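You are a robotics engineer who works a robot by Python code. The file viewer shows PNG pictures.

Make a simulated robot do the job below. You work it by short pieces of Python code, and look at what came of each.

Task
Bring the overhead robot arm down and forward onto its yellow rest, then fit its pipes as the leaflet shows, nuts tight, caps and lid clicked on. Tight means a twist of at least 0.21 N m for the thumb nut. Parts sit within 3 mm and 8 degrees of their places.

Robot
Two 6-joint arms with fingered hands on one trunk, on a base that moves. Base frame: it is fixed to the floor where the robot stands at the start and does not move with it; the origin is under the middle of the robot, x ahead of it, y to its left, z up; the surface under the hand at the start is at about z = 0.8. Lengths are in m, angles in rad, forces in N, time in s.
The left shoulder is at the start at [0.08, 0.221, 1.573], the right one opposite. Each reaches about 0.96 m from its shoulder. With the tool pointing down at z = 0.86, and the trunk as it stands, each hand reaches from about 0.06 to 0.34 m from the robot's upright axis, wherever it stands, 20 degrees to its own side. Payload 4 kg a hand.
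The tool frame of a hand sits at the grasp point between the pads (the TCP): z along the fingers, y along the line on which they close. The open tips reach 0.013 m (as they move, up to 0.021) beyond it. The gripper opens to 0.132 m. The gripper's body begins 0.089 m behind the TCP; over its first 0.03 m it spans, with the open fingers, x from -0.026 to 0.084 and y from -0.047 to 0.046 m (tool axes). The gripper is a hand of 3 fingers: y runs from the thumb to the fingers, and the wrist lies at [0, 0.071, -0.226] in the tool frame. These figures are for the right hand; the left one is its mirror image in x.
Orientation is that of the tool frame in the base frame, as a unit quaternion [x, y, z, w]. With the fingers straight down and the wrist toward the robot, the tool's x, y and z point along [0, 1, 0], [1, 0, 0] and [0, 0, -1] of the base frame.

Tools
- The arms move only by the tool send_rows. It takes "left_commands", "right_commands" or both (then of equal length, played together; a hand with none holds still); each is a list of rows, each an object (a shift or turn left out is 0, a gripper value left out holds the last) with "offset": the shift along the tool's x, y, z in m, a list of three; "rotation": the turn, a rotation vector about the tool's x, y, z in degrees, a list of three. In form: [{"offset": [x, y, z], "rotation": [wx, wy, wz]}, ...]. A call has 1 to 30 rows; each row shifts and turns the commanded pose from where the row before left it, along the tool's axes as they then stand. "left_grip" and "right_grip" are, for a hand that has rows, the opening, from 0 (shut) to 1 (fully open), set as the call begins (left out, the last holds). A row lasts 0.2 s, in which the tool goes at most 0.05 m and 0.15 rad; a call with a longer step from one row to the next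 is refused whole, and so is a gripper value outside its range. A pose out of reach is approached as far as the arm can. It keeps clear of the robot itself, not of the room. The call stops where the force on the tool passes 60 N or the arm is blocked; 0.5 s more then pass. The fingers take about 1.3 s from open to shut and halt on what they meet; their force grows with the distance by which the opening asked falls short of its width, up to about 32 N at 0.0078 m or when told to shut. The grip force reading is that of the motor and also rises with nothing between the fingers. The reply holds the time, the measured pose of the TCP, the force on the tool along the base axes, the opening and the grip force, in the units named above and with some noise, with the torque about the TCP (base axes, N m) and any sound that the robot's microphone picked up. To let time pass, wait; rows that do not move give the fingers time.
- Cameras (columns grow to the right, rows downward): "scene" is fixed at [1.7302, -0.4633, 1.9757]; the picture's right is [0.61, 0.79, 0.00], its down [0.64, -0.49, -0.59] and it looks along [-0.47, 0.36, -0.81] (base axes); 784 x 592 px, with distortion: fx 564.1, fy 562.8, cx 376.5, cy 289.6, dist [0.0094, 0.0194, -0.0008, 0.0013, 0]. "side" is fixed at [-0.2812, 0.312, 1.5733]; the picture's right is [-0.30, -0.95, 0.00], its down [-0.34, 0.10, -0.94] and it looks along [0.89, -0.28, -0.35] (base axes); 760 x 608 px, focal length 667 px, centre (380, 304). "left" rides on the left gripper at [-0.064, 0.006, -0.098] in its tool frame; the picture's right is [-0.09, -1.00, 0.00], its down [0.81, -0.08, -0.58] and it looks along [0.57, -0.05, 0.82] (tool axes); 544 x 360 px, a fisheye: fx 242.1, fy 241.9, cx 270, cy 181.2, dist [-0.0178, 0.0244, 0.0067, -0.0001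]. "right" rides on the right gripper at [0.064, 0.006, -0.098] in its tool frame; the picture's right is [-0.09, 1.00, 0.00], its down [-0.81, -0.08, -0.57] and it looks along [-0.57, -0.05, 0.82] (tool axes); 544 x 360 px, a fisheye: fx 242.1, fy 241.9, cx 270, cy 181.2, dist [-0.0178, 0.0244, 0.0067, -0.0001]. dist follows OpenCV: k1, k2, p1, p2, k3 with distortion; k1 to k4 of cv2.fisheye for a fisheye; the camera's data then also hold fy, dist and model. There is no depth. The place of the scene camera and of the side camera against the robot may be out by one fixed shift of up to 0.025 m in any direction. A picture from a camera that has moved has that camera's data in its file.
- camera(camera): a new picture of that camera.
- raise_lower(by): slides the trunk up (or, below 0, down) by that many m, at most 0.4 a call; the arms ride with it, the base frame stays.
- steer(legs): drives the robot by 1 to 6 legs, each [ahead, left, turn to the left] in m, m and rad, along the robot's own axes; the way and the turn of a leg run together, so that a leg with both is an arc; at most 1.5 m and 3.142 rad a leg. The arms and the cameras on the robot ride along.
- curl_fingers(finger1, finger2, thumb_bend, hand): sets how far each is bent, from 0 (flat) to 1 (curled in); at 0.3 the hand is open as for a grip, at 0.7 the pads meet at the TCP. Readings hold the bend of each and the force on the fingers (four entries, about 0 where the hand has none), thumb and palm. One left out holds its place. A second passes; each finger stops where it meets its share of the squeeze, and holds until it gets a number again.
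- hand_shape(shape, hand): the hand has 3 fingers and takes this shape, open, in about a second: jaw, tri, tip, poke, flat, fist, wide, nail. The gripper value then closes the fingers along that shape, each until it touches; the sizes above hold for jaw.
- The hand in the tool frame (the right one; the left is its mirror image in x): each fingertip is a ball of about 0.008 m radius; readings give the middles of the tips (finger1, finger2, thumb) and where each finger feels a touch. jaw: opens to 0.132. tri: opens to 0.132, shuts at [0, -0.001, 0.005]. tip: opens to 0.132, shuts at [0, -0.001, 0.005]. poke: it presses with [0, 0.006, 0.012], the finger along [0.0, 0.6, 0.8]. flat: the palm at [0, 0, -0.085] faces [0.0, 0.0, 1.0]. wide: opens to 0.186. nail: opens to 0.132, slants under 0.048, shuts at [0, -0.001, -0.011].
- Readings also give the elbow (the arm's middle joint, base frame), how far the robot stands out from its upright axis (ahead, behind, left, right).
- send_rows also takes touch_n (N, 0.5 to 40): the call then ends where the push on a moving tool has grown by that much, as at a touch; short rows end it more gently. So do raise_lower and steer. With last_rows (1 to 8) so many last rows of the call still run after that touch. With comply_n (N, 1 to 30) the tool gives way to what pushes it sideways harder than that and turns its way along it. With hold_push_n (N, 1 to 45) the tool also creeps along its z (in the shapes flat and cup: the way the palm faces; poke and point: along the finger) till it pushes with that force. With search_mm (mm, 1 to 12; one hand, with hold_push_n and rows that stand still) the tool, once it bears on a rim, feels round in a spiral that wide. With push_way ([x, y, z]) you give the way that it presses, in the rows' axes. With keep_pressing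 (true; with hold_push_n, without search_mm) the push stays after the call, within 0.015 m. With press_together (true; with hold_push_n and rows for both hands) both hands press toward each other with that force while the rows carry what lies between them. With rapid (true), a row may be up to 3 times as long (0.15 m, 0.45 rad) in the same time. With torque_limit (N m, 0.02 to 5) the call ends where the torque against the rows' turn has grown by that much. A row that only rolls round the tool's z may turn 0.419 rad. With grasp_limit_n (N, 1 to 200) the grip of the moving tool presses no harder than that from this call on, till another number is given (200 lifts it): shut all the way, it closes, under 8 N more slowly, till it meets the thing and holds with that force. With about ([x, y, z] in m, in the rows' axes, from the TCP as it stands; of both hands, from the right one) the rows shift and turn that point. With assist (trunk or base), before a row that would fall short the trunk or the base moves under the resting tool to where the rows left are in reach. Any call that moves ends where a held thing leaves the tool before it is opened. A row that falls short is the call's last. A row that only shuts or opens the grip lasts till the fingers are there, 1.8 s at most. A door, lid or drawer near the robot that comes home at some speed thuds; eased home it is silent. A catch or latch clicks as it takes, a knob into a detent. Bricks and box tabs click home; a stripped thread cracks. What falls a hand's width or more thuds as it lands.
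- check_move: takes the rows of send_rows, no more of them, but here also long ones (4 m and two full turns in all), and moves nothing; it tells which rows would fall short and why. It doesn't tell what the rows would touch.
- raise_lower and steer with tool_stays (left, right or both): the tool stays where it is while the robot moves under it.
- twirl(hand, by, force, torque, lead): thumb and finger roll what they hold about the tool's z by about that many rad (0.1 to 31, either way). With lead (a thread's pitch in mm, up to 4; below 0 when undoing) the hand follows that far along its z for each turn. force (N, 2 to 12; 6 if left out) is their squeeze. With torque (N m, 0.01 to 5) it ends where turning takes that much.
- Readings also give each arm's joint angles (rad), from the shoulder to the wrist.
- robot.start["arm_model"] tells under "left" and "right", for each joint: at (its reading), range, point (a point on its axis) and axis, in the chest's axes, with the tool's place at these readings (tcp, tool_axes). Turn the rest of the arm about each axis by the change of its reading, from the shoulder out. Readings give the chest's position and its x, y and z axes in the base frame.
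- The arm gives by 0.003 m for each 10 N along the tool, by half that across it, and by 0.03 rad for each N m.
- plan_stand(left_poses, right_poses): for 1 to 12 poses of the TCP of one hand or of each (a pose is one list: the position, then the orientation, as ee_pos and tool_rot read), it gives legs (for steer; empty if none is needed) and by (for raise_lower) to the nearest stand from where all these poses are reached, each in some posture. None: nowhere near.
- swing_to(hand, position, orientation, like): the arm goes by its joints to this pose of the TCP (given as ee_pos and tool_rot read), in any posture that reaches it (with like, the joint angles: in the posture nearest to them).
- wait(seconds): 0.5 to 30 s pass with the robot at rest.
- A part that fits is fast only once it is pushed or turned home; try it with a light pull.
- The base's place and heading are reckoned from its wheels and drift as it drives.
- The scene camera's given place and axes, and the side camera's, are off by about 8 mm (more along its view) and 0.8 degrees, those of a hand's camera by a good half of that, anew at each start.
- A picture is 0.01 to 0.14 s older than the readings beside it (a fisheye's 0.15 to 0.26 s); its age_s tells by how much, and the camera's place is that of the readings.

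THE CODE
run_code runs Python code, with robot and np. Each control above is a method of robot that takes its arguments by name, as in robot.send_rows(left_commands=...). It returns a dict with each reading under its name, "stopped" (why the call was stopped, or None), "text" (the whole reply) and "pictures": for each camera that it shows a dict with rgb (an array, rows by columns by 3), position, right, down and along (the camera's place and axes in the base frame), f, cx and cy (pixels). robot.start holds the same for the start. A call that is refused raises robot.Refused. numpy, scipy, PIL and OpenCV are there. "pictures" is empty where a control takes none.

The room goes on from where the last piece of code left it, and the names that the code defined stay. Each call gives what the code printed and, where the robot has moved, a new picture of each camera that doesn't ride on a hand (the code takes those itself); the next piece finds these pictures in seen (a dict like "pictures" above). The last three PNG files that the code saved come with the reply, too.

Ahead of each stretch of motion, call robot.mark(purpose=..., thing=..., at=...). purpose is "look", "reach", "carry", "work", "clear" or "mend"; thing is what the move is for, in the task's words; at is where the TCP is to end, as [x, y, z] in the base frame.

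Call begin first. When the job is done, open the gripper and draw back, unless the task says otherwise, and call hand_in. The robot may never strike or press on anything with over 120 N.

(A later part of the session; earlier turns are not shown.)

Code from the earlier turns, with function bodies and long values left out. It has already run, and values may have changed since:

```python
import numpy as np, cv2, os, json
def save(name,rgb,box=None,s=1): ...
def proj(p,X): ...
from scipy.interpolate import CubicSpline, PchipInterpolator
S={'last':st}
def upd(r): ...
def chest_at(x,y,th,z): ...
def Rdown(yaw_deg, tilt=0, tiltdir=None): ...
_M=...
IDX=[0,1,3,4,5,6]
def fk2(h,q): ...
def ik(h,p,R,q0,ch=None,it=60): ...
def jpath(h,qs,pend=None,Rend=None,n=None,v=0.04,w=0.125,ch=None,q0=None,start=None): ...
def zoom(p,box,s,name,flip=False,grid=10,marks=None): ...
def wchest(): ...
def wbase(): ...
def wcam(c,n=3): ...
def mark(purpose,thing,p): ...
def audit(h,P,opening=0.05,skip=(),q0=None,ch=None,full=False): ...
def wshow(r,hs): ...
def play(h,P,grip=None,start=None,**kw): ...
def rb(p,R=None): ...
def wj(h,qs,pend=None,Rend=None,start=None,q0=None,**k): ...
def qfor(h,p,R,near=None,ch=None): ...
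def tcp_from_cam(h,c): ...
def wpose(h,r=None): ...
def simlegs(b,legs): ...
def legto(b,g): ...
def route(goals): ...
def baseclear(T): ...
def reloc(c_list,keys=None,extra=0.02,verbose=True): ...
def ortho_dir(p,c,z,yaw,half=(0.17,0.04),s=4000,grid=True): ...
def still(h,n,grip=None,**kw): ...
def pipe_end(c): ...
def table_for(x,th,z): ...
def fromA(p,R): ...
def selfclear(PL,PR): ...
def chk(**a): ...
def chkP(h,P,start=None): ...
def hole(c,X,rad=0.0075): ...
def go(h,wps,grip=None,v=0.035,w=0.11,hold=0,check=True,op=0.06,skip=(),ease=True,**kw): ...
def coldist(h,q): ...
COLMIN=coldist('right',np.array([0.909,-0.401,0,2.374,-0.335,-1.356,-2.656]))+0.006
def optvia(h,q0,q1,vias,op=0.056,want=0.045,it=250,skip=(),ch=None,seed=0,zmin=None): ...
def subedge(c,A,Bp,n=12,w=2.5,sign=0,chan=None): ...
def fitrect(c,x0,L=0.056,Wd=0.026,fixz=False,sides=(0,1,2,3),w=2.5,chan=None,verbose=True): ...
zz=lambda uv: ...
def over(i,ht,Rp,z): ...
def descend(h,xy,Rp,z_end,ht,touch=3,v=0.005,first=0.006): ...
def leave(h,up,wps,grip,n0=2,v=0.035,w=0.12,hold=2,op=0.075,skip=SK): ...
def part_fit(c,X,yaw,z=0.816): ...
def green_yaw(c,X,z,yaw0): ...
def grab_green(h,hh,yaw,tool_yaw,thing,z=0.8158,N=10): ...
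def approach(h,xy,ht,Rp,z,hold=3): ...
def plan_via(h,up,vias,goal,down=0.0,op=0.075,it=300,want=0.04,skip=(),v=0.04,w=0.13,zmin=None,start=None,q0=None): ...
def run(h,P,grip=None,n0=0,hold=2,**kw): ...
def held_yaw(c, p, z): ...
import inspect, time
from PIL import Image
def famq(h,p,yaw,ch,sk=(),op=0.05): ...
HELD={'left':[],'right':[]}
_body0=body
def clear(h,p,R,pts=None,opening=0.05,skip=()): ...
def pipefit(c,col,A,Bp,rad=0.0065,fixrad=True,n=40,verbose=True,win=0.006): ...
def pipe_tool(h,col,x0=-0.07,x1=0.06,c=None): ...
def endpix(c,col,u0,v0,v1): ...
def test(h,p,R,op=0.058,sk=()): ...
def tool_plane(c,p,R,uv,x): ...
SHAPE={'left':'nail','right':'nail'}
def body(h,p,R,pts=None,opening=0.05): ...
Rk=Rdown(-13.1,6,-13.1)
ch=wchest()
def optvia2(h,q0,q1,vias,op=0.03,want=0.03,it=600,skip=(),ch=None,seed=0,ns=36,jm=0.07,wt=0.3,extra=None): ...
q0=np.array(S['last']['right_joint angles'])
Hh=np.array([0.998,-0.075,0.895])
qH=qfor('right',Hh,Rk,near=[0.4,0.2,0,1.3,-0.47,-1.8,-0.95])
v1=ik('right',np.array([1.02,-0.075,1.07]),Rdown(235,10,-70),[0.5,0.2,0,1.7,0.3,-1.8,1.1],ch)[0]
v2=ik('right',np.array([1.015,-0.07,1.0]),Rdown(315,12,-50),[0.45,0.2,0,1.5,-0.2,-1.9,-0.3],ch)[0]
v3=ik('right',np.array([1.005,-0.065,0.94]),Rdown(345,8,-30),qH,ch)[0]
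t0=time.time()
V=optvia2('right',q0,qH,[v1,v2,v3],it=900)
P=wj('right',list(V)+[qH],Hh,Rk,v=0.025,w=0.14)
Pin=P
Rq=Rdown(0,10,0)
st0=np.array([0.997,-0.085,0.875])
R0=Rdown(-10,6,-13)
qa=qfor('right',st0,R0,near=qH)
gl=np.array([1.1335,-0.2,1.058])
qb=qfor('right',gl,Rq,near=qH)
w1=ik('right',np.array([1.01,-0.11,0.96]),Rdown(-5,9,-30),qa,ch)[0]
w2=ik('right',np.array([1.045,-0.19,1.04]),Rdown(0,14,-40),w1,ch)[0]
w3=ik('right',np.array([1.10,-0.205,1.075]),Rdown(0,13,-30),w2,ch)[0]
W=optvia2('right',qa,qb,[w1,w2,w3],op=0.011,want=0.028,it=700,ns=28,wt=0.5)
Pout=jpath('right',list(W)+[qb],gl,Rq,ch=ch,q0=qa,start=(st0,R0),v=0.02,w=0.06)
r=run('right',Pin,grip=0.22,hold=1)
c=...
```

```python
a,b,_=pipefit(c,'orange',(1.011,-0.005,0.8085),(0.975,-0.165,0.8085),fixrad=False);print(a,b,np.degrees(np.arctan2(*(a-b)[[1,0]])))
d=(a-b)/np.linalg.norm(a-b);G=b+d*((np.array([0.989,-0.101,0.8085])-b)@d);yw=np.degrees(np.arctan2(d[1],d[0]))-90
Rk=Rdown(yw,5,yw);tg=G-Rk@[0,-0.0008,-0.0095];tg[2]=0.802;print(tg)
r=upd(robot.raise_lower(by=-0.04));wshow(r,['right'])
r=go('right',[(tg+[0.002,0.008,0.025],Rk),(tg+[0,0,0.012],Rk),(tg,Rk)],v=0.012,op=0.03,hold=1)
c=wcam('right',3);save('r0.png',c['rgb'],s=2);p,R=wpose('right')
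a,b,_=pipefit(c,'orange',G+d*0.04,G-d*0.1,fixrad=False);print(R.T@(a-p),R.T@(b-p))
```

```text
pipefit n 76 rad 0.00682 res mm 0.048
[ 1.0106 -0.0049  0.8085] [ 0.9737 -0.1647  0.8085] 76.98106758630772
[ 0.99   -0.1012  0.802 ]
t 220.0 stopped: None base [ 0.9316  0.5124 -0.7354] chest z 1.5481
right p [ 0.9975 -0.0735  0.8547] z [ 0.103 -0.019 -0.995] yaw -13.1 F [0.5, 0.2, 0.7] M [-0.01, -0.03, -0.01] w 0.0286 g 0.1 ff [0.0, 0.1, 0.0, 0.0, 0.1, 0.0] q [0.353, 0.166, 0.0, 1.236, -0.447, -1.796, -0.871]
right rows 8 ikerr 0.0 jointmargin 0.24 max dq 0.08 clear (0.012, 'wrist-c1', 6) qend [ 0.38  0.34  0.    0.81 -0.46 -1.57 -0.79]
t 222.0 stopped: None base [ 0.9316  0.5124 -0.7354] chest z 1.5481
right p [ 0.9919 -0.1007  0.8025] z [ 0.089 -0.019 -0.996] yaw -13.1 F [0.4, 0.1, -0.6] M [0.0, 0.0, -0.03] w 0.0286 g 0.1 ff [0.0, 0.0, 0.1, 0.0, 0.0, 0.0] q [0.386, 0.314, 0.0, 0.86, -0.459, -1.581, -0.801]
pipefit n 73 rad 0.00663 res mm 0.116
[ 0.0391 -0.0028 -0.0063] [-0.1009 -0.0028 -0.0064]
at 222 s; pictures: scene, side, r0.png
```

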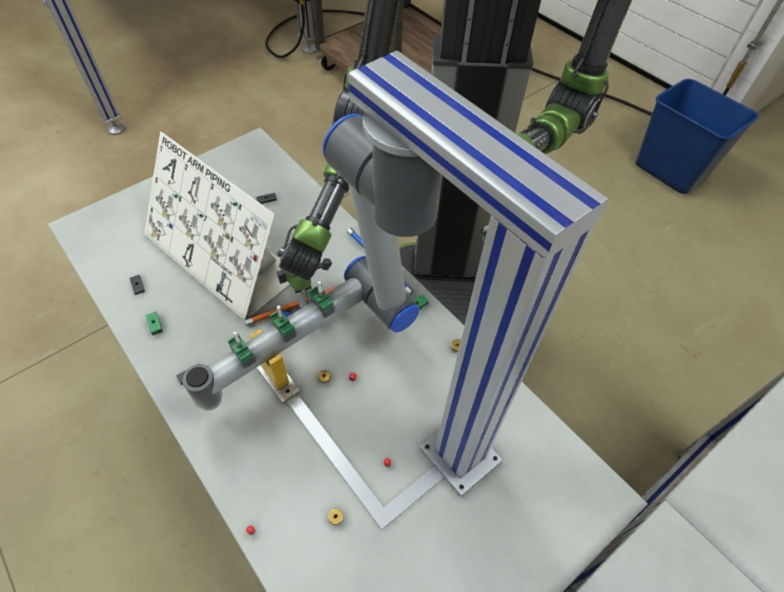

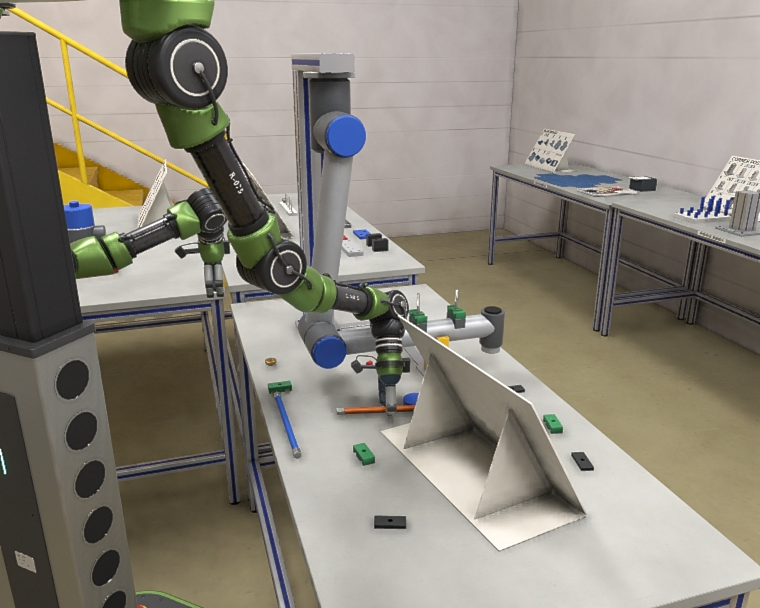

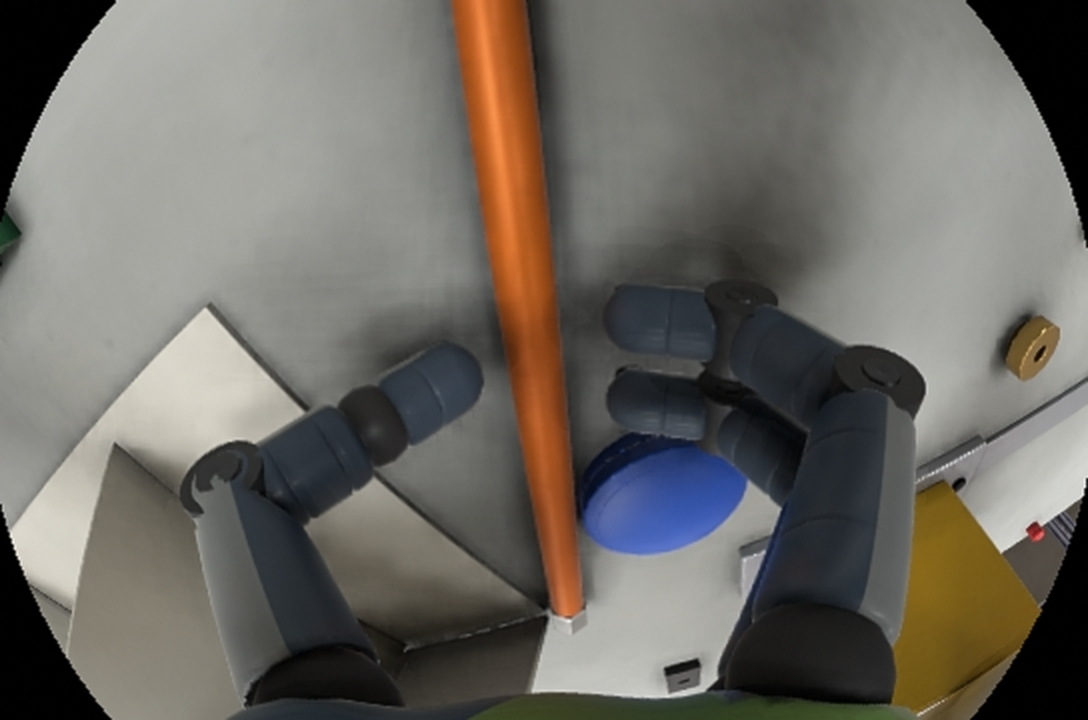

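```python
r=upd(robot.send_rows(right_commands=[{'offset':[0,-0.0015,0.0015]}]+[{} for _ in range(3)],right_grip=0.135));wshow(r,['right']);print(r['right_fingertips'])
r=still('right',7,hold_push_n=4)
r=still('right',4,grip=0,hold_push_n=4,grasp_limit_n=6)
c,ta,tb=pipe_tool('right','orange',-0.1,0.06);save('r0.png',c['rgb'],s=2);print('end row',endpix(c,'orange',283,280,330))
```

```text
t 223.3 stopped: None base [ 0.9316  0.5124 -0.7354] chest z 1.5481
right p [ 0.9904 -0.1006  0.7999] z [ 0.089 -0.016 -0.996] yaw -13.1 F [0.0, -0.3, -1.0] M [-0.02, 0.0, -0.02] w 0.018 g 0.0 ff [0.1, 0.1, 0.1, 0.0, 0.0, 0.1] q [0.389, 0.316, 0.0, 0.85, -0.459, -1.573, -0.799]
   left_mean force : [-0.02, -0.25, -0.26]
   right_mean force : [-0.18, 0.13, -0.15]
[[0.0124, 0.0161, -0.011], [-0.0123, 0.0159, -0.0113], [-0.0002, -0.0172, -0.0114]]
t 225.3 stopped: None base [ 0.9316  0.5124 -0.7354] chest z 1.5481
right p [ 0.9901 -0.1007  0.7982] z [ 0.087 -0.018 -0.996] yaw -13.1 F [-0.8, 0.3, 4.9] M [0.02, 0.08, -0.02] w 0.0189 g 0.2 ff [0.0, 0.1, 0.0, 0.0, 4.7, 0.1] q [0.387, 0.323, 0.0, 0.831, -0.461, -1.564, -0.792]
   left_mean force : [0.04, -0.11, -0.16]
   right_mean force : [-0.4, 0.06, 3.04]
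   right_touch : [None, None, [-0.0002, -0.0163, -0.0015]]
  tips [[0.0118, 0.0171, -0.0116], [-0.0118, 0.0169, -0.0112], [-0.0001, -0.018, -0.0124]]
t 226.4 stopped: None base [ 0.9315  0.5124 -0.7354] chest z 1.548
right p [ 0.99   -0.1006  0.7978] z [ 0.087 -0.018 -0.996] yaw -13.1 F [-0.5, 0.1, 3.2] M [-0.02, 0.02, 0.01] w 0.0113 g 5.6 ff [2.2, 2.2, 0.1, 0.1, 6.0, 0.0] q [0.387, 0.323, 0.0, 0.829, -0.463, -1.564, -0.791]
   left_mean force : [0.35, -0.12, 0.13]
   right_mean force : [-0.72, 0.43, 3.56]
   right_touch : [[0.011, 0.006, -0.0102], [-0.0119, 0.0062, -0.0105], [0.0008, -0.009, -0.0075]]
  tips [[0.0115, 0.0128, -0.0113], [-0.0118, 0.0132, -0.0113], [-0.0001, -0.0132, -0.0133]]
pipefit n 71 rad 0.0065 res mm 0.054
pipe in tool [-0.1    -0.0012 -0.0105] [ 0.06   -0.0008 -0.0158]
end row 312.4602869239617
at 226 s; pictures: scene, side, r0.png
```

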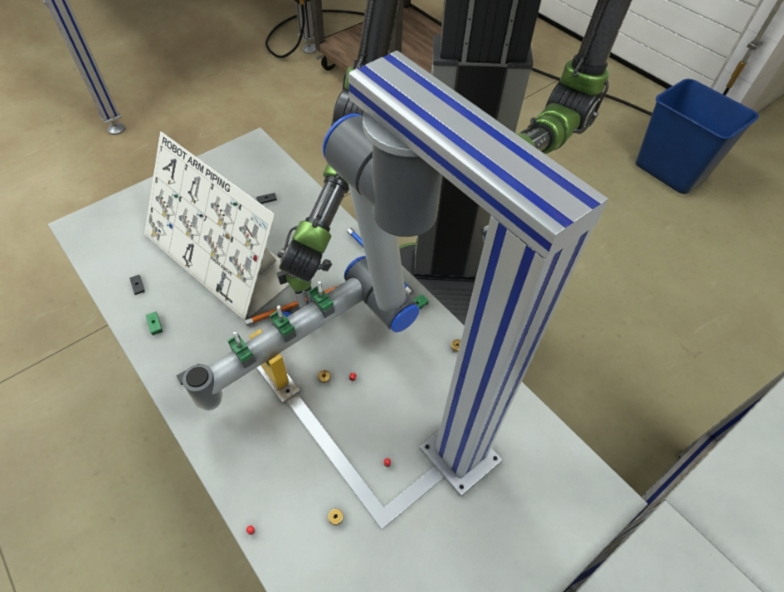

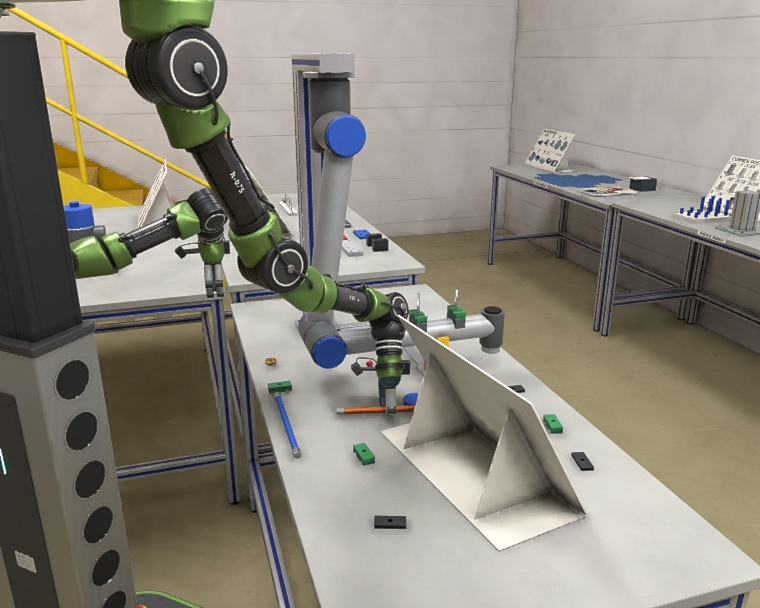

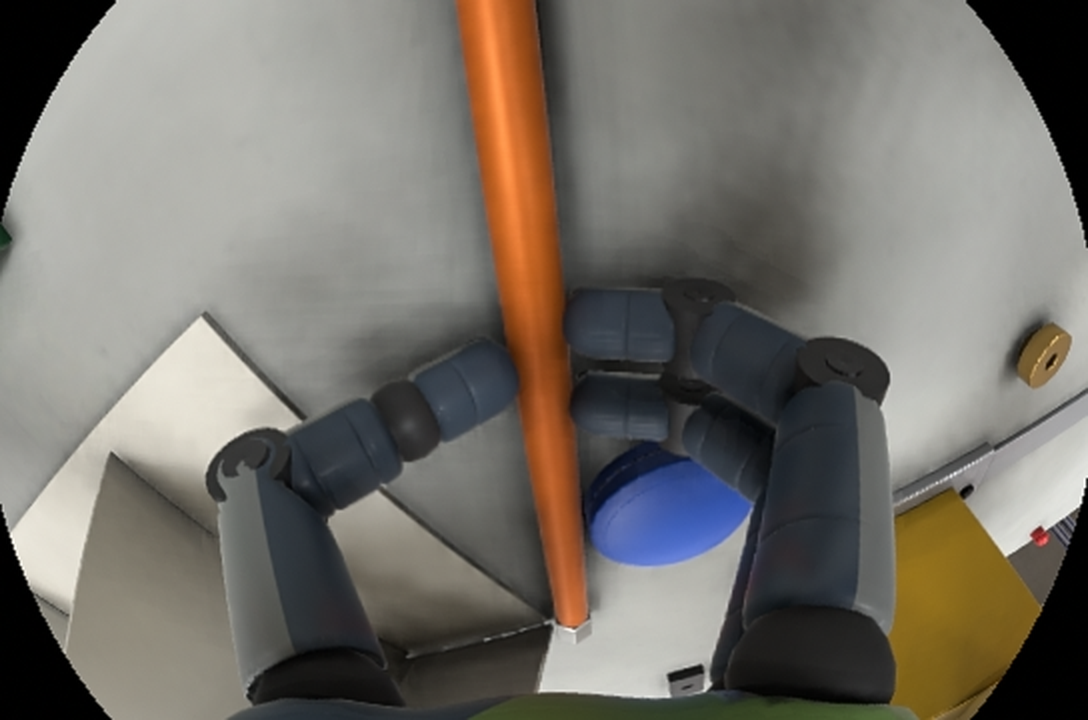

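```python
mark('carry','orange pipe',[1.1335,-0.2,0.98])
r=upd(robot.raise_lower(by=0.036));wshow(r,['right']);print(r['right_fingertips'])
c,ta,tb=pipe_tool('right','orange',-0.1,0.06);save('r0.png',c['rgb'],s=2);print('end row',endpix(c,'orange',285,280,330))
```

```text
t 227.6 stopped: the held thing left the tool; the commanded pose is now the measured one base [ 0.9315  0.5125 -0.7354] chest z 1.5735
right p [ 0.9906 -0.1013  0.8236] z [ 0.087 -0.019 -0.996] yaw -13.1 F [-0.1, -0.2, 0.2] M [-0.01, -0.01, -0.01] w 0.0 g 3.7 ff [0.0, 0.0, 0.0, 0.1, 0.0, 0.1] q [0.387, 0.321, 0.0, 0.838, -0.461, -1.569, -0.794]
[[0.0119, 0.0069, -0.0113], [-0.0124, 0.0072, -0.0107], [0.0001, -0.0076, -0.012]]
pipefit n 68 rad 0.0065 res mm 0.051
pipe in tool [-0.1    -0.0031  0.0178] [ 0.06   -0.0031  0.0131]
end row 284.2784609243823
at 228 s; pictures: scene, side, r0.png
```

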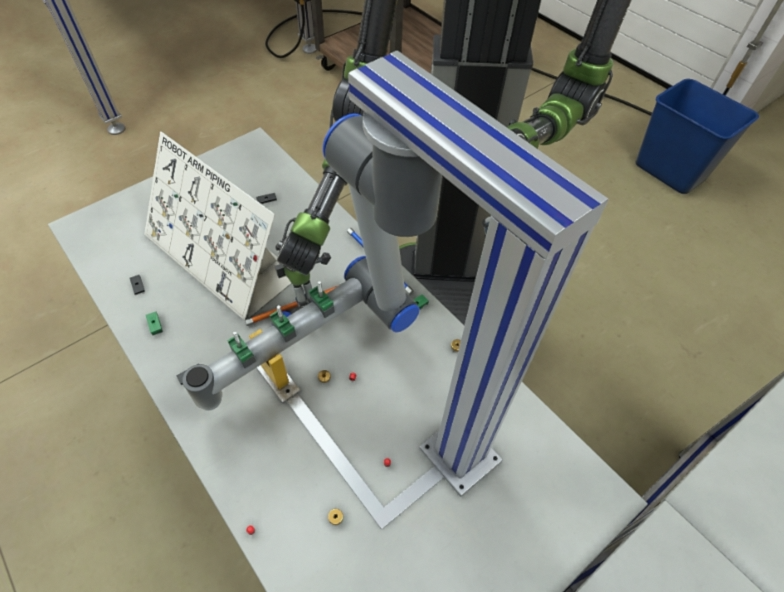

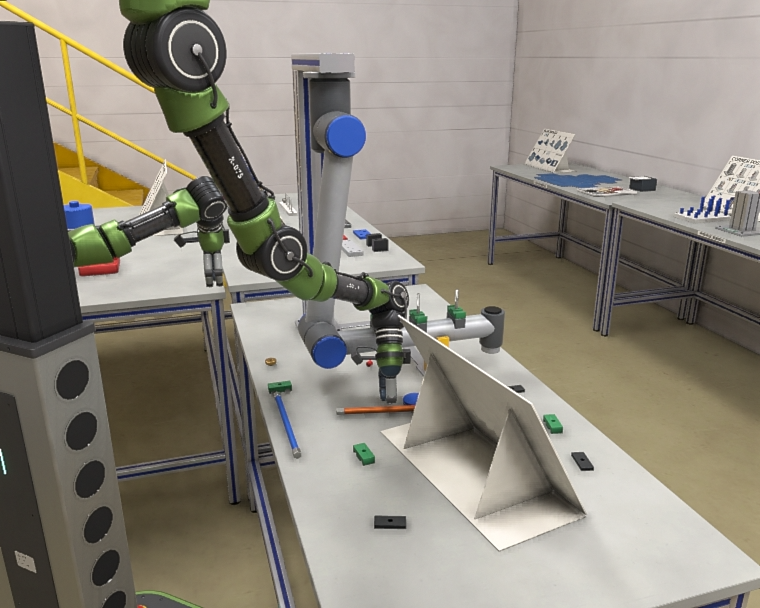

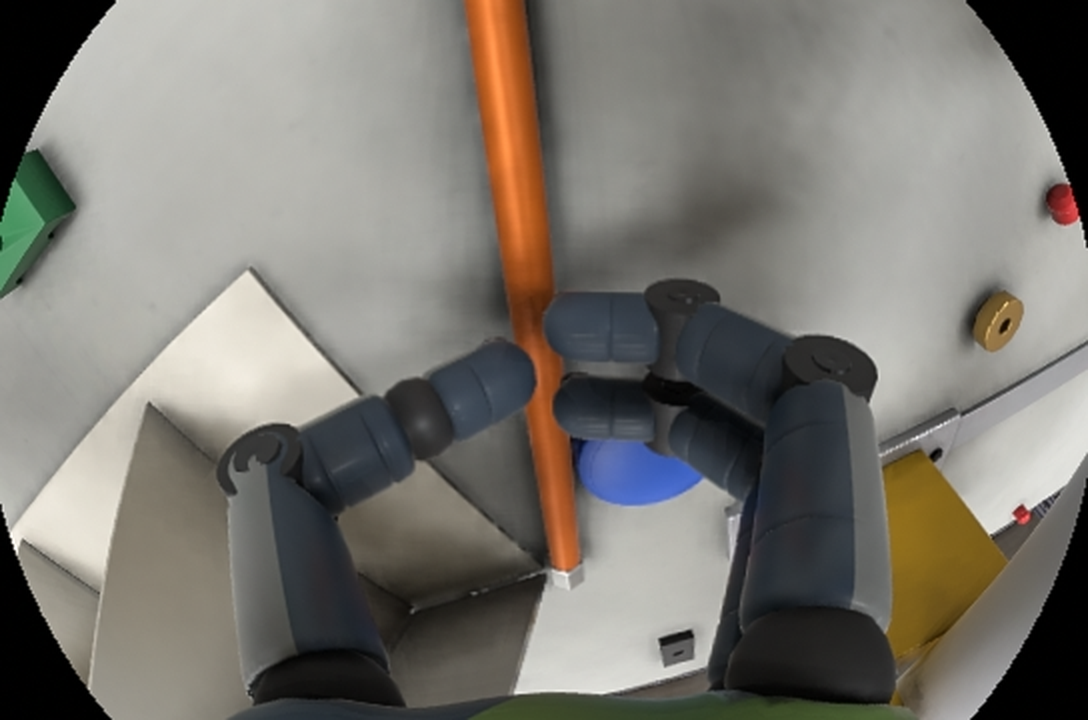

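```python
cs=wcam('scene',8);cd=wcam('side',8);p,R=wpose('right');wc=p+R@[0,0.071,-0.226];print(wc)
def circ(c,X,r):
    v=X-c['position'];v/=np.linalg.norm(v);e1=np.cross(v,[0,0,1]);e1/=np.linalg.norm(e1);e2=np.cross(v,e1);t=np.linspace(0,2*np.pi,60)
    return proj(c,X+r*(np.outer(np.cos(t),e1)+np.outer(np.sin(t),e2)))
zoom(cs,(255,205,355,320),8,'s.png',marks=np.r_[circ(cs,wc,0.056),proj(cs,[wc,wc+[0.04,0,0],wc+[0.05,0,0],[1.115,-0.116,1.034]])])
zoom(cd,(340,255,450,370),8,'d.png',marks=np.r_[circ(cd,wc,0.056),[proj(cd,wc)]])
SHAPE['right']='jaw';ch=wchest()
for tl in (0,2,4): print(tl,test('right',(0.9905,-0.097,0.8135),Rdown(-13,tl,-13),op=0.02))
```

```text
[ 1.0397 -0.1131  1.0551]
0 [(0.47, (-0.004, 'wrist-s1'), 0.36, [0.34, 0.44, 0.0, 0.59, -0.5, -1.54, -0.7])]
2 [(0.47, (0.004, 'wrist-s1'), 0.348, [0.35, 0.4, 0.0, 0.66, -0.49, -1.53, -0.72])]
4 [(0.48, (0.012, 'wrist-s1'), 0.338, [0.37, 0.37, 0.0, 0.72, -0.47, -1.53, -0.75])]
at 228 s; pictures: s.png, d.png
```

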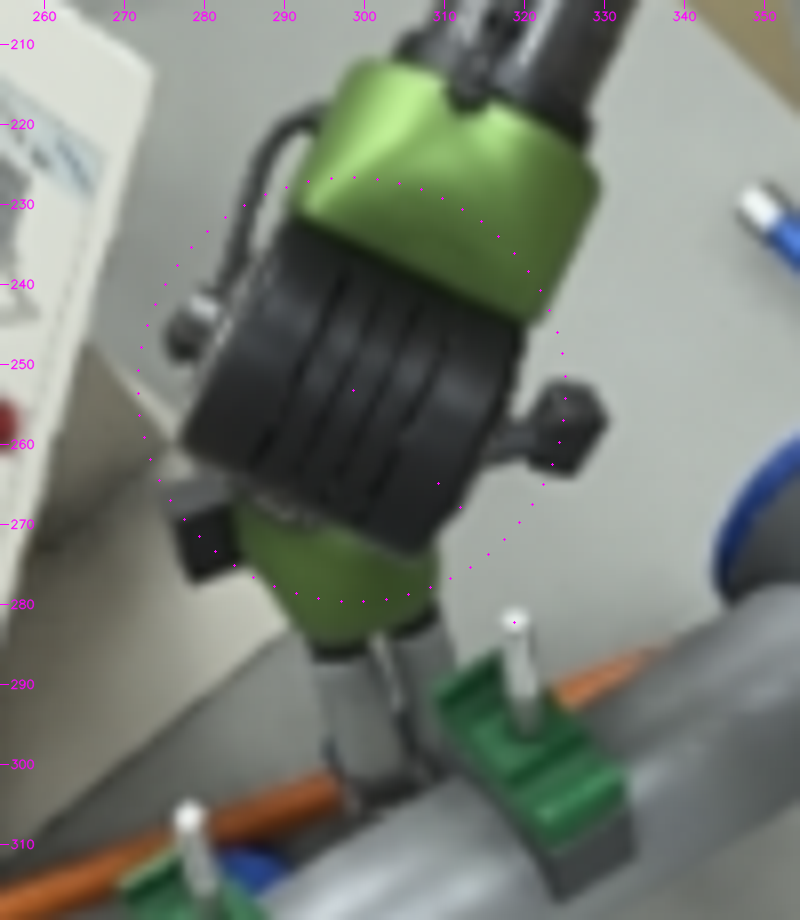

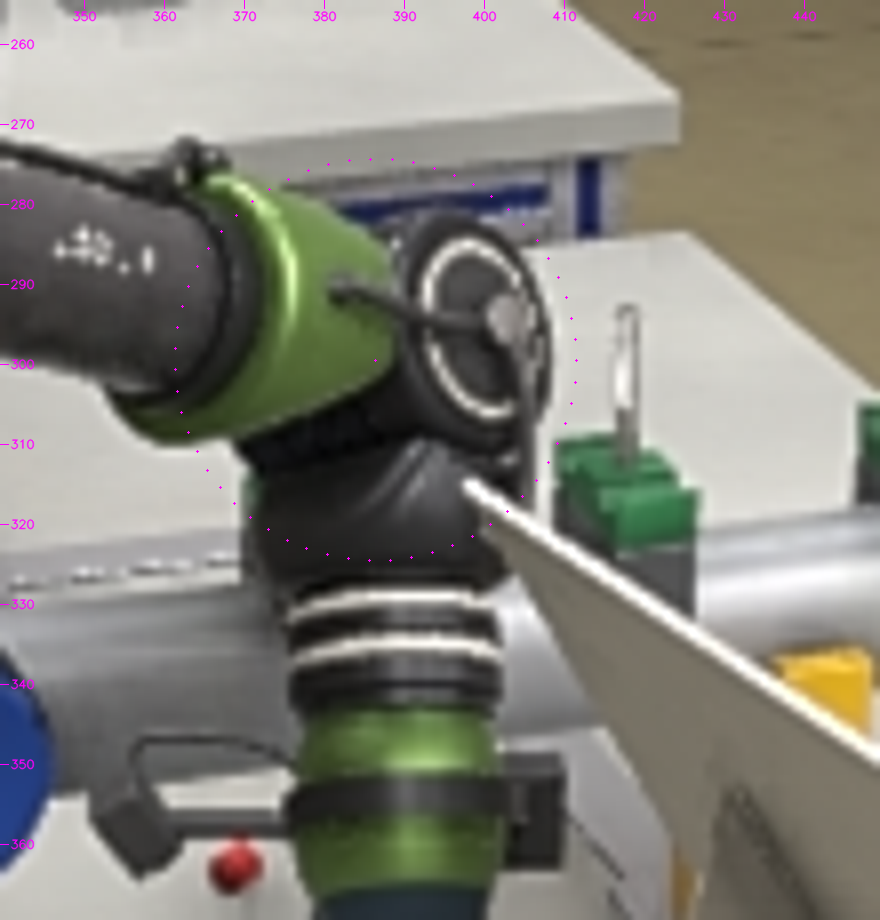

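```python
c=wcam('right',3);p,R=wpose('right')
a,b,_=pipefit(c,'orange',(1.003,-0.04,0.8085),(0.968,-0.19,0.8085),fixrad=False);print(a,b,np.degrees(np.arctan2(*(a-b)[[1,0]])))
d=(a-b)/np.linalg.norm(a-b);G=b+d*((np.array([0.989,-0.101,0.8085])-b)@d)+0.0035*d;yw=np.degrees(np.arctan2(d[1],d[0]))-90
Rk=Rdown(yw,2.5,yw);tg=G-Rk@[0,-0.0005,0.005];tg[2]=0.8165;print(G,tg)
mark('mend','orange pipe',tg)
r=go('right',[(tg+[0,0,0.022],Rk)],v=0.008,op=0.02,ease=False)
r=upd(robot.hand_shape(shape='jaw',hand='right'));wshow(r,['right'])
p,R=wpose('right');up=tg+[0,0,0.022]
P=[(up,Rk)]*3+[(tg+[0,0,z],Rk) for z in (0.019,0.014,0.009,0.004,0.001,0,0)]
r=play('right',P,grip=0.16);print(r['right_fingertips'])
c=wcam('right',3);save('r0.png',c['rgb'],s=2);p,R=wpose('right')
a,b,_=pipefit(c,'orange',G+d*0.04,G-d*0.1,fixrad=False);print(R.T@(a-p),R.T@(b-p))
```

```text
pipefit n 69 rad 0.00651 res mm 0.093
[ 1.003  -0.04    0.8085] [ 0.9684 -0.1901  0.8085] 77.0358104236709
[ 0.9897 -0.0976  0.8085] [ 0.99   -0.0976  0.8165]
right rows 2 ikerr 0.0 jointmargin 0.37 max dq 0.04 clear (0.015, 'wrist-s1', 1) qend [ 0.36  0.33  0.    0.86 -0.49 -1.64 -0.79]
t 228.5 stopped: None base [ 0.9316  0.5124 -0.7354] chest z 1.5736
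right p [ 0.9886 -0.0966  0.8396] z [ 0.045 -0.01  -0.999] yaw -13.1 F [-0.5, -0.2, -0.2] M [0.02, 0.01, 0.02] w 0.0 g 5.9 ff [0.0, 0.1, 0.1, 0.1, 0.0, 0.1] q [0.368, 0.298, 0.0, 0.915, -0.485, -1.655, -0.803]
t 229.4 stopped: None base [ 0.9316  0.5124 -0.7354] chest z 1.5736
right p [ 0.9886 -0.0969  0.8397] z [ 0.046 -0.01  -0.999] yaw -13.1 F [1.0, 0.2, 0.3] M [0.02, 0.02, -0.02] w 0.1297 g 0.0 ff [0.1, 0.0, 0.0, 0.0, 0.0, 0.1] q [0.368, 0.3, 0.0, 0.913, -0.485, -1.655, -0.803]
t 232.7 stopped: None base [ 0.9316  0.5124 -0.7354] chest z 1.5736
right p [ 0.9904 -0.0982  0.816 ] z [ 0.036 -0.009 -0.999] yaw -12.7 F [-0.2, 0.7, 0.2] M [0.04, -0.01, 0.02] w 0.0197 g 0.0 ff [0.0, 0.0, 0.0, 0.1, 0.0, 0.1] q [0.363, 0.367, 0.0, 0.728, -0.492, -1.557, -0.75]
[[0.0116, 0.0182, 0.0055], [-0.0122, 0.0176, 0.005], [0.0002, -0.0191, 0.0047]]
pipefit n 72 rad 0.00678 res mm 0.074
[ 0.0405 -0.0013  0.0074] [-0.0995 -0.0018  0.0076]
at 233 s; pictures: scene, side, r0.png
```

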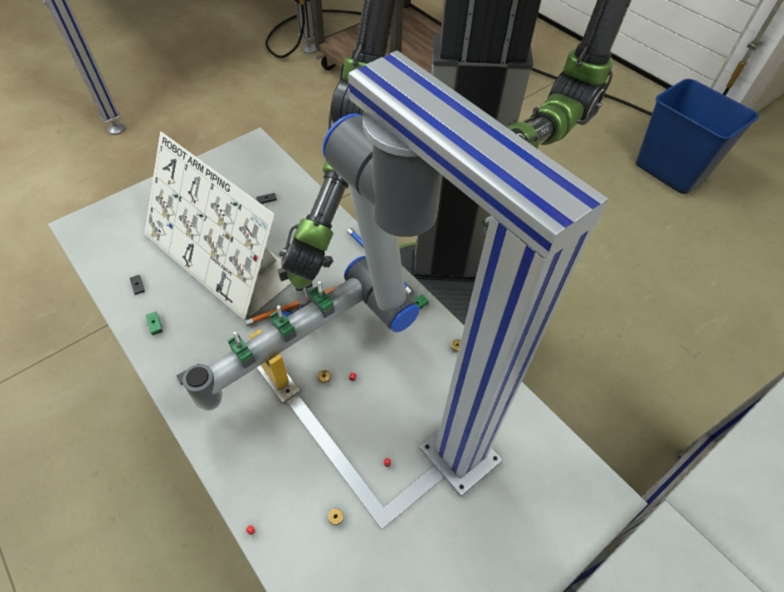

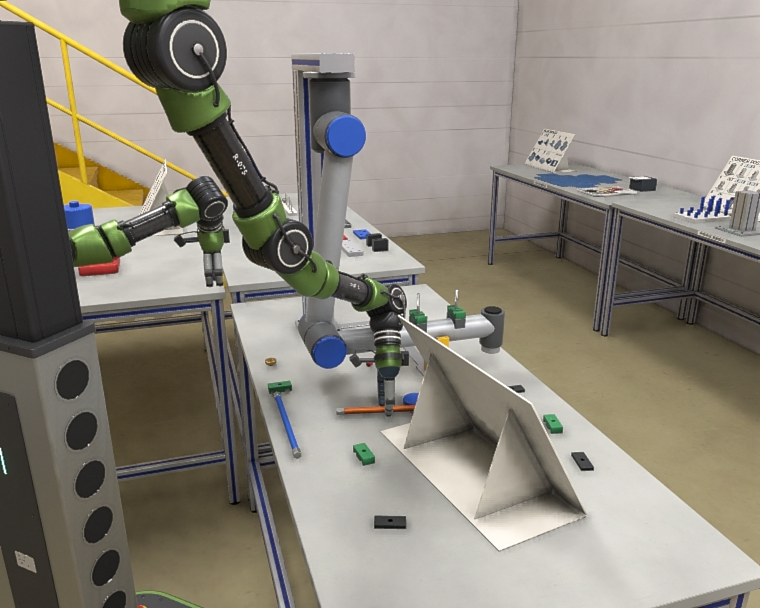

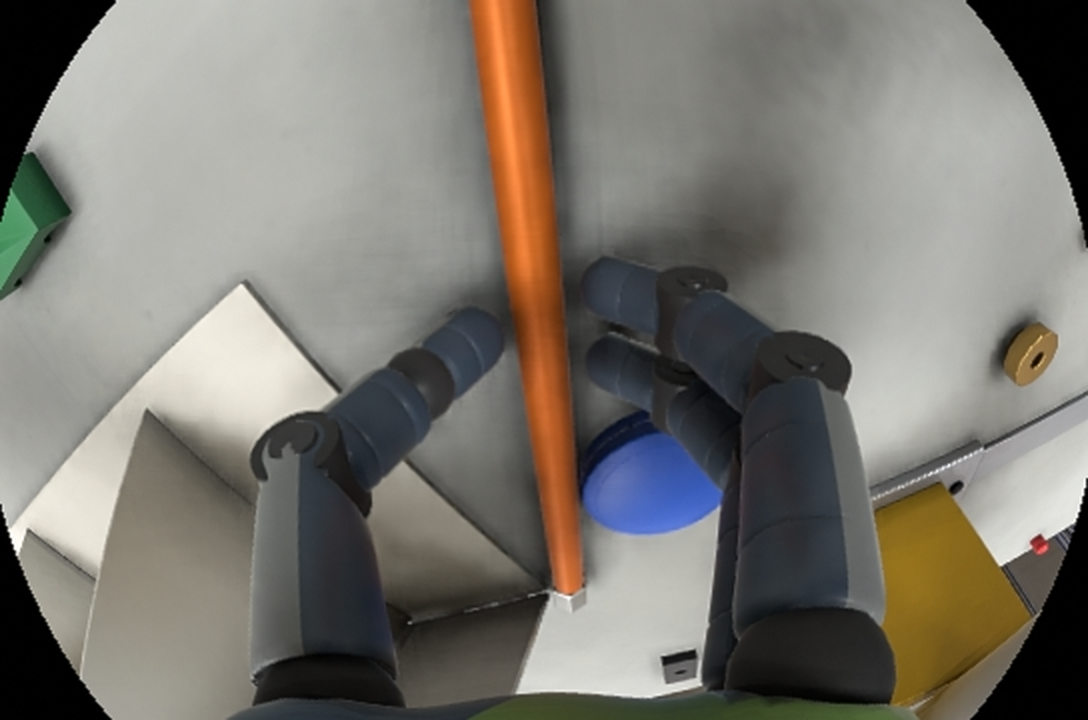

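```python
r=still('right',8,hold_push_n=8)
c=wcam('right',3);p,R=wpose('right')
print(tool_plane(c,p,R,(418/2,378/2),0),tool_plane(c,p,R,(692/2,282/2),0.02),tool_plane(c,p,R,(295/2,437/2),0.008),tool_plane(c,p,R,(803/2,358/2),0.022))
```

```text
t 234.5 stopped: None base [ 0.9316  0.5124 -0.7354] chest z 1.5745
right p [ 0.9907 -0.0988  0.8141] z [ 0.031 -0.008 -1.   ] yaw -12.7 F [-0.6, 0.8, 9.0] M [-0.01, 0.19, -0.03] w 0.0209 g 0.0 ff [0.1, 0.0, 0.0, 0.1, 8.3, 0.0] q [0.36, 0.387, 0.0, 0.684, -0.496, -1.541, -0.737]
   left_mean force : [-0.01, -0.11, -0.25]
   right_mean force : [-0.96, 0.69, 6.42]
   right_touch : [None, None, [0.001, -0.0209, 0.0144]]
  tips [[0.0116, 0.0182, 0.0055], [-0.0122, 0.0176, 0.005], [0.0002, -0.0191, 0.0047]]
[ 0.     -0.0308 -0.0122] [ 0.02    0.0336 -0.0133] [ 0.008  -0.05   -0.0404] [ 0.022   0.0438 -0.0462]
at 235 s; pictures: scene, side
```

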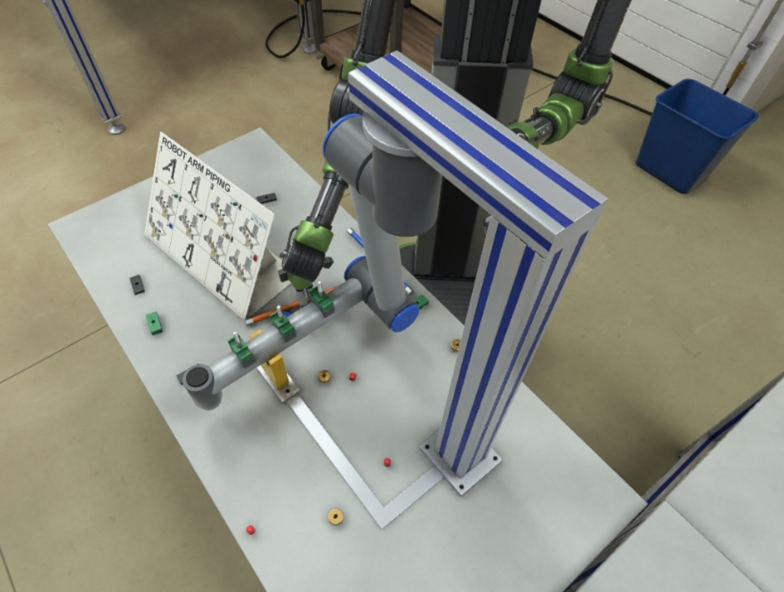

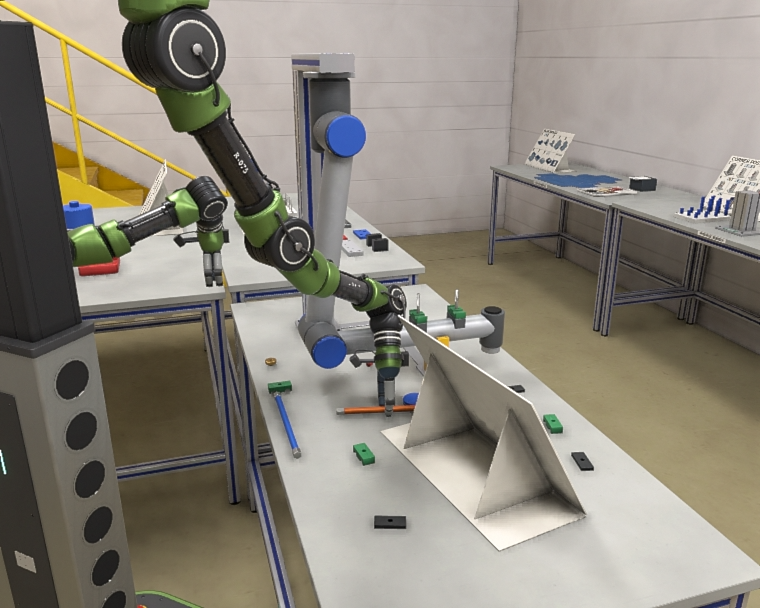

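```python
r=still('right',3,grip=0,hold_push_n=7,grasp_limit_n=10)
c=wcam('right',3);print('end row',endpix(c,'orange',284,270,330));p,R=wpose('right')
def wedge(r,h='right'):
    T=r.get(h+'_touch');C=np.array(r[h+'_fingertips'])
    if T: print('wedge',[None if t is None else round(np.degrees(np.arctan2(t[2]-c_[2],abs(t[1]-c_[1]))),0) for t,c_ in zip(T,C)])
wedge(r)
mark('carry','orange pipe',[1.1335,-0.196,0.995])
P=[(p+d*s+[0,0,z],R) for s,z in ((0,0.0015),(0.001,0.003),(0.006,0.0035),(0.013,0.004),(0.02,0.005),(0.026,0.008),(0.03,0.013),(0.032,0.018),(0.033,0.021))]
audit('right',P,0.012)
r=play('right',P+[P[-1]]*2);wedge(r)
c=wcam('right',3);print('end row',endpix(c,'orange',284,270,330));save('r0.png',c['rgb'],s=2)
```

```text
t 236.2 stopped: None base [ 0.9315  0.5124 -0.7354] chest z 1.5745
right p [ 0.9904 -0.0978  0.813 ] z [ 0.033 -0.011 -0.999] yaw -12.7 F [-1.9, -0.4, 6.5] M [0.0, 0.09, 0.01] w 0.0113 g 9.9 ff [4.5, 5.5, 0.0, 0.0, 14.9, 0.0] q [0.36, 0.386, 0.0, 0.686, -0.494, -1.538, -0.737]
   left_mean force : [-0.13, -0.1, 0.16]
   right_mean force : [-1.41, -0.29, 5.08]
   right_touch : [[0.0123, 0.0056, 0.0041], [-0.0117, 0.0059, 0.0047], [0.0001, -0.0096, 0.0088]]
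  tips [[0.0123, 0.0124, 0.0047], [-0.012, 0.0113, 0.0047], [-0.0001, -0.0137, 0.0028]]
end row 298.2170068994727
wedge [np.float64(-5.0), np.float64(0.0), np.float64(56.0)]
right rows 9 ikerr 0.0001 jointmargin 0.34 max dq 0.05 clear (0.005, 'wrist-s1', 0) qend [ 0.31  0.26  0.    0.93 -0.47 -1.67 -0.75]
t 238.5 stopped: None base [ 0.9315  0.5124 -0.7354] chest z 1.5719
right p [ 0.999  -0.0654  0.8312] z [ 0.037 -0.009 -0.999] yaw -12.6 F [-0.3, 0.8, -1.3] M [0.0, 0.02, 0.04] w 0.011 g 10.0 ff [3.8, 4.6, 0.0, 0.0, 8.2, 0.0] q [0.311, 0.239, 0.0, 0.972, -0.471, -1.681, -0.763]
   left_mean force : [-0.28, -0.23, 0.4]
   right_mean force : [0.07, -0.37, 0.07]
   right_touch : [[0.0116, 0.0045, 0.0036], [-0.0108, 0.0044, 0.0051], [0.0001, -0.0077, 0.0051]]
wedge [np.float64(-3.0), np.float64(3.0), np.float64(21.0)]
end row 295.6990846027703
at 239 s; pictures: scene, side, r0.png
```

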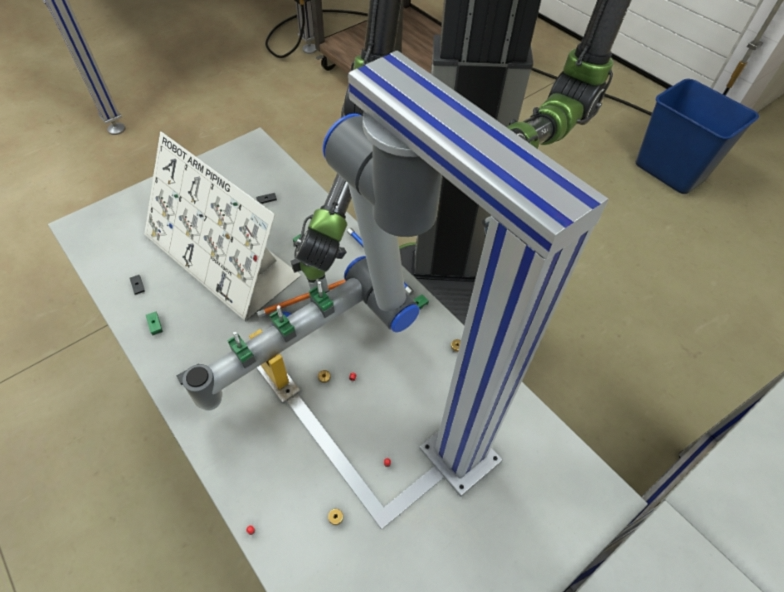

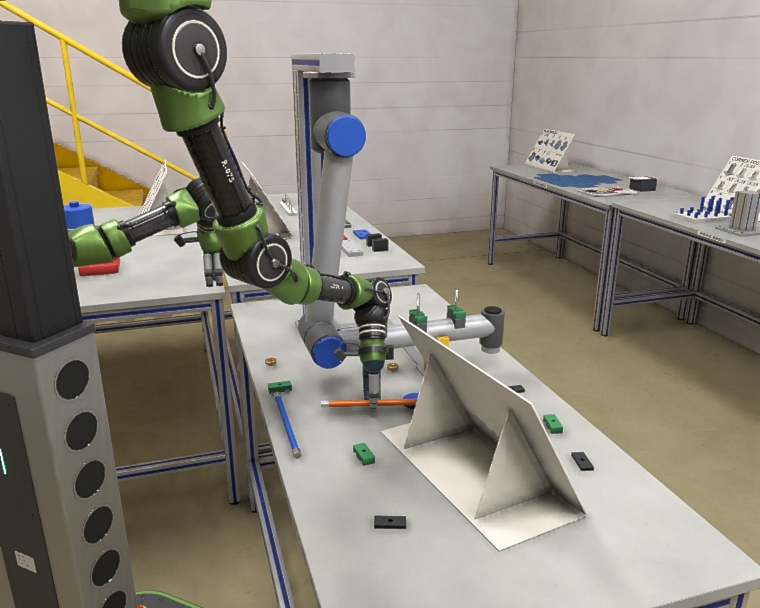

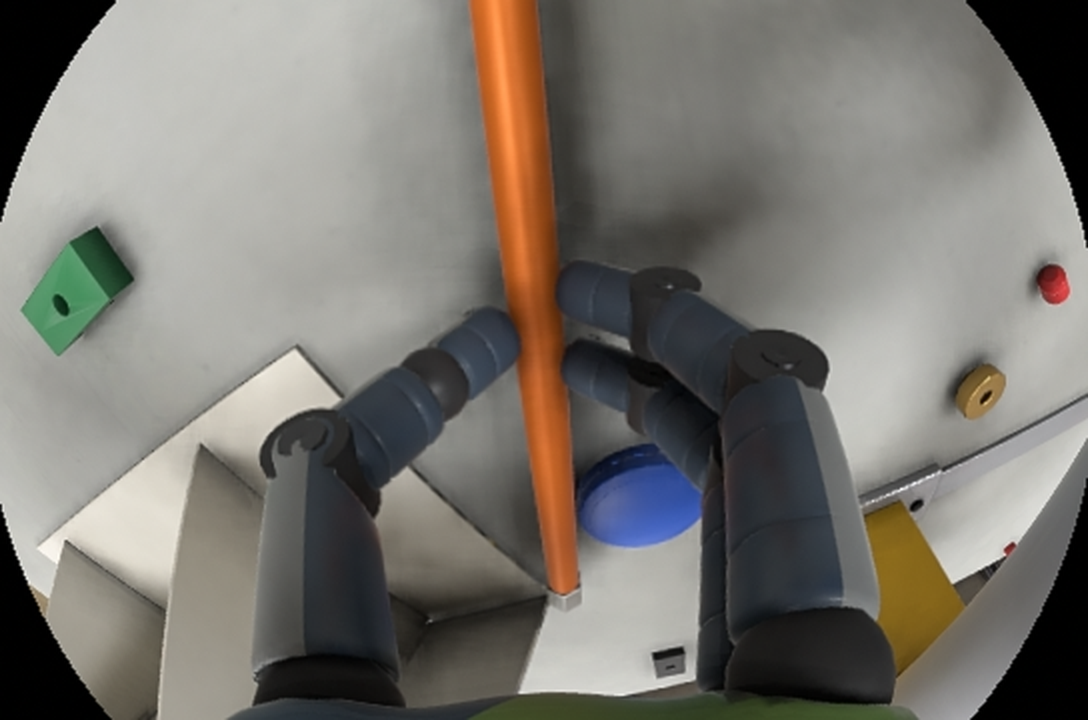

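```python
def pipe_tool(h,col,x0=-0.07,x1=0.06,c=None,z=0.006):
    c=c or wcam(h,3);p,R=wpose(h)
    a,b,_=pipefit(c,col,p+R@[x0,-0.001,z],p+R@[x1,-0.001,z],rad=0.0067)
    ta,tb=R.T@(a-p),R.T@(b-p);print('pipe in tool',ta.round(4),tb.round(4));return c,ta,tb
pipe_tool('right','orange',-0.1,0.06)
r=upd(robot.wait(seconds=1.0));wedge(r);print(r['right_width'],r['right_finger forces'],r['right_fingertips'],r['time'])
c,ta,tb=pipe_tool('right','orange',-0.1,0.06);print('end row',endpix(c,'orange',283,270,330))
HELD['right']=[((x,0,0.006),0.009) for x in np.arange(-0.117,0.16,0.025)]
SHAPE['right']='nail'  # slim finger model, tips handled below
_body1=body
def body(h,p,R,pts=None,opening=0.05):
    P,r,nm=_body0(h,p,R,pts,opening);o=opening
    if o<0.05:
        if SHAPE[h]=='nail': loc=[((0.012,o/2+.008,-.011),.008),((-0.012,o/2+.008,-.011),.008),((0,-o/2-.008,-.012),.009),((0.012,.048+.29*o,-.052),.013),((-0.012,.048+.29*o,-.052),.013),((0,-.054-.3*o,-.05),.013),((0,.04,-0.075),.022),((0,-.045,-0.075),.014)]
        else: loc=[((0.012,o/2+.008,.005),.009),((-0.012,o/2+.008,.005),.009),((0,-o/2-.008,.004),.009),((0.012,.038+.29*o,-.046),.013),((-0.012,.038+.29*o,-.046),.013),((0,-.044-.3*o,-.04),.013),((0,.035,-0.075),.022),((0,-.04,-0.075),.014)]
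        P[5:13]=[p+R@np.array(a) for a,_ in loc];r[5:13]=[b for _,b in loc]
    if pts is not None: r[13]=0.05
    if HELD[h]:
        P=np.r_[P,[p+R@np.array(a) for a,_ in HELD[h]]];r=np.r_[r,[b for _,b in HELD[h]]];nm=nm+['held']*len(HELD[h])
    return P,r,nm
SHAPE['right']='jaw'
for zc in (1.572,1.586):
  ch=chest_at(*wbase(),zc)
  for z in (1.065,1.05,0.99): print(zc,z,test('right',(1.1315,-0.196,z),Rdown(0,10,0),op=0.011),)
ch=wchest()
```

```text
pipefit n 70 rad 0.0067 res mm 0.077
pipe in tool [-0.1    -0.0036  0.0069] [ 0.06   -0.0009  0.0026]
wedge [np.float64(9.0), np.float64(7.0), np.float64(22.0)]
0.011 [3.9, 4.6, 0.0, 0.0, 8.1, 0.0] [[0.0121, 0.0112, 0.004], [-0.012, 0.0113, 0.0047], [-0.0001, -0.0137, 0.0028]] 239.5
pipefit n 70 rad 0.0067 res mm 0.058
pipe in tool [-0.1    -0.0036  0.0066] [ 0.06   -0.001   0.0027]
end row 296.0734692990763
1.572 1.065 [(0.01, (0.02, 'held-s1'), 0.406, [0.26, 0.59, 0.0, 1.14, -0.48, -1.99, -1.14])]
1.572 1.05 [(0.05, (0.009, 'held-s1'), 0.405, [0.26, 0.59, 0.0, 1.1, -0.47, -1.96, -1.12])]
1.572 0.99 [(0.22, (-0.011, 'held-c1'), 0.41, [0.26, 0.61, 0.0, 0.9, -0.44, -1.79, -1.03])]
1.586 1.065 [(0.05, (0.02, 'held-s1'), 0.405, [0.26, 0.59, 0.0, 1.11, -0.47, -1.96, -1.12])]
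1.586 1.05 [(0.09, (0.009, 'held-s1'), 0.405, [0.26, 0.59, 0.0, 1.06, -0.46, -1.92, -1.1])]
1.586 0.99 [(0.27, (-0.011, 'held-c1'), 0.414, [0.26, 0.62, 0.0, 0.83, -0.44, -1.74, -1.01])]
at 240 s; pictures: scene, side
```

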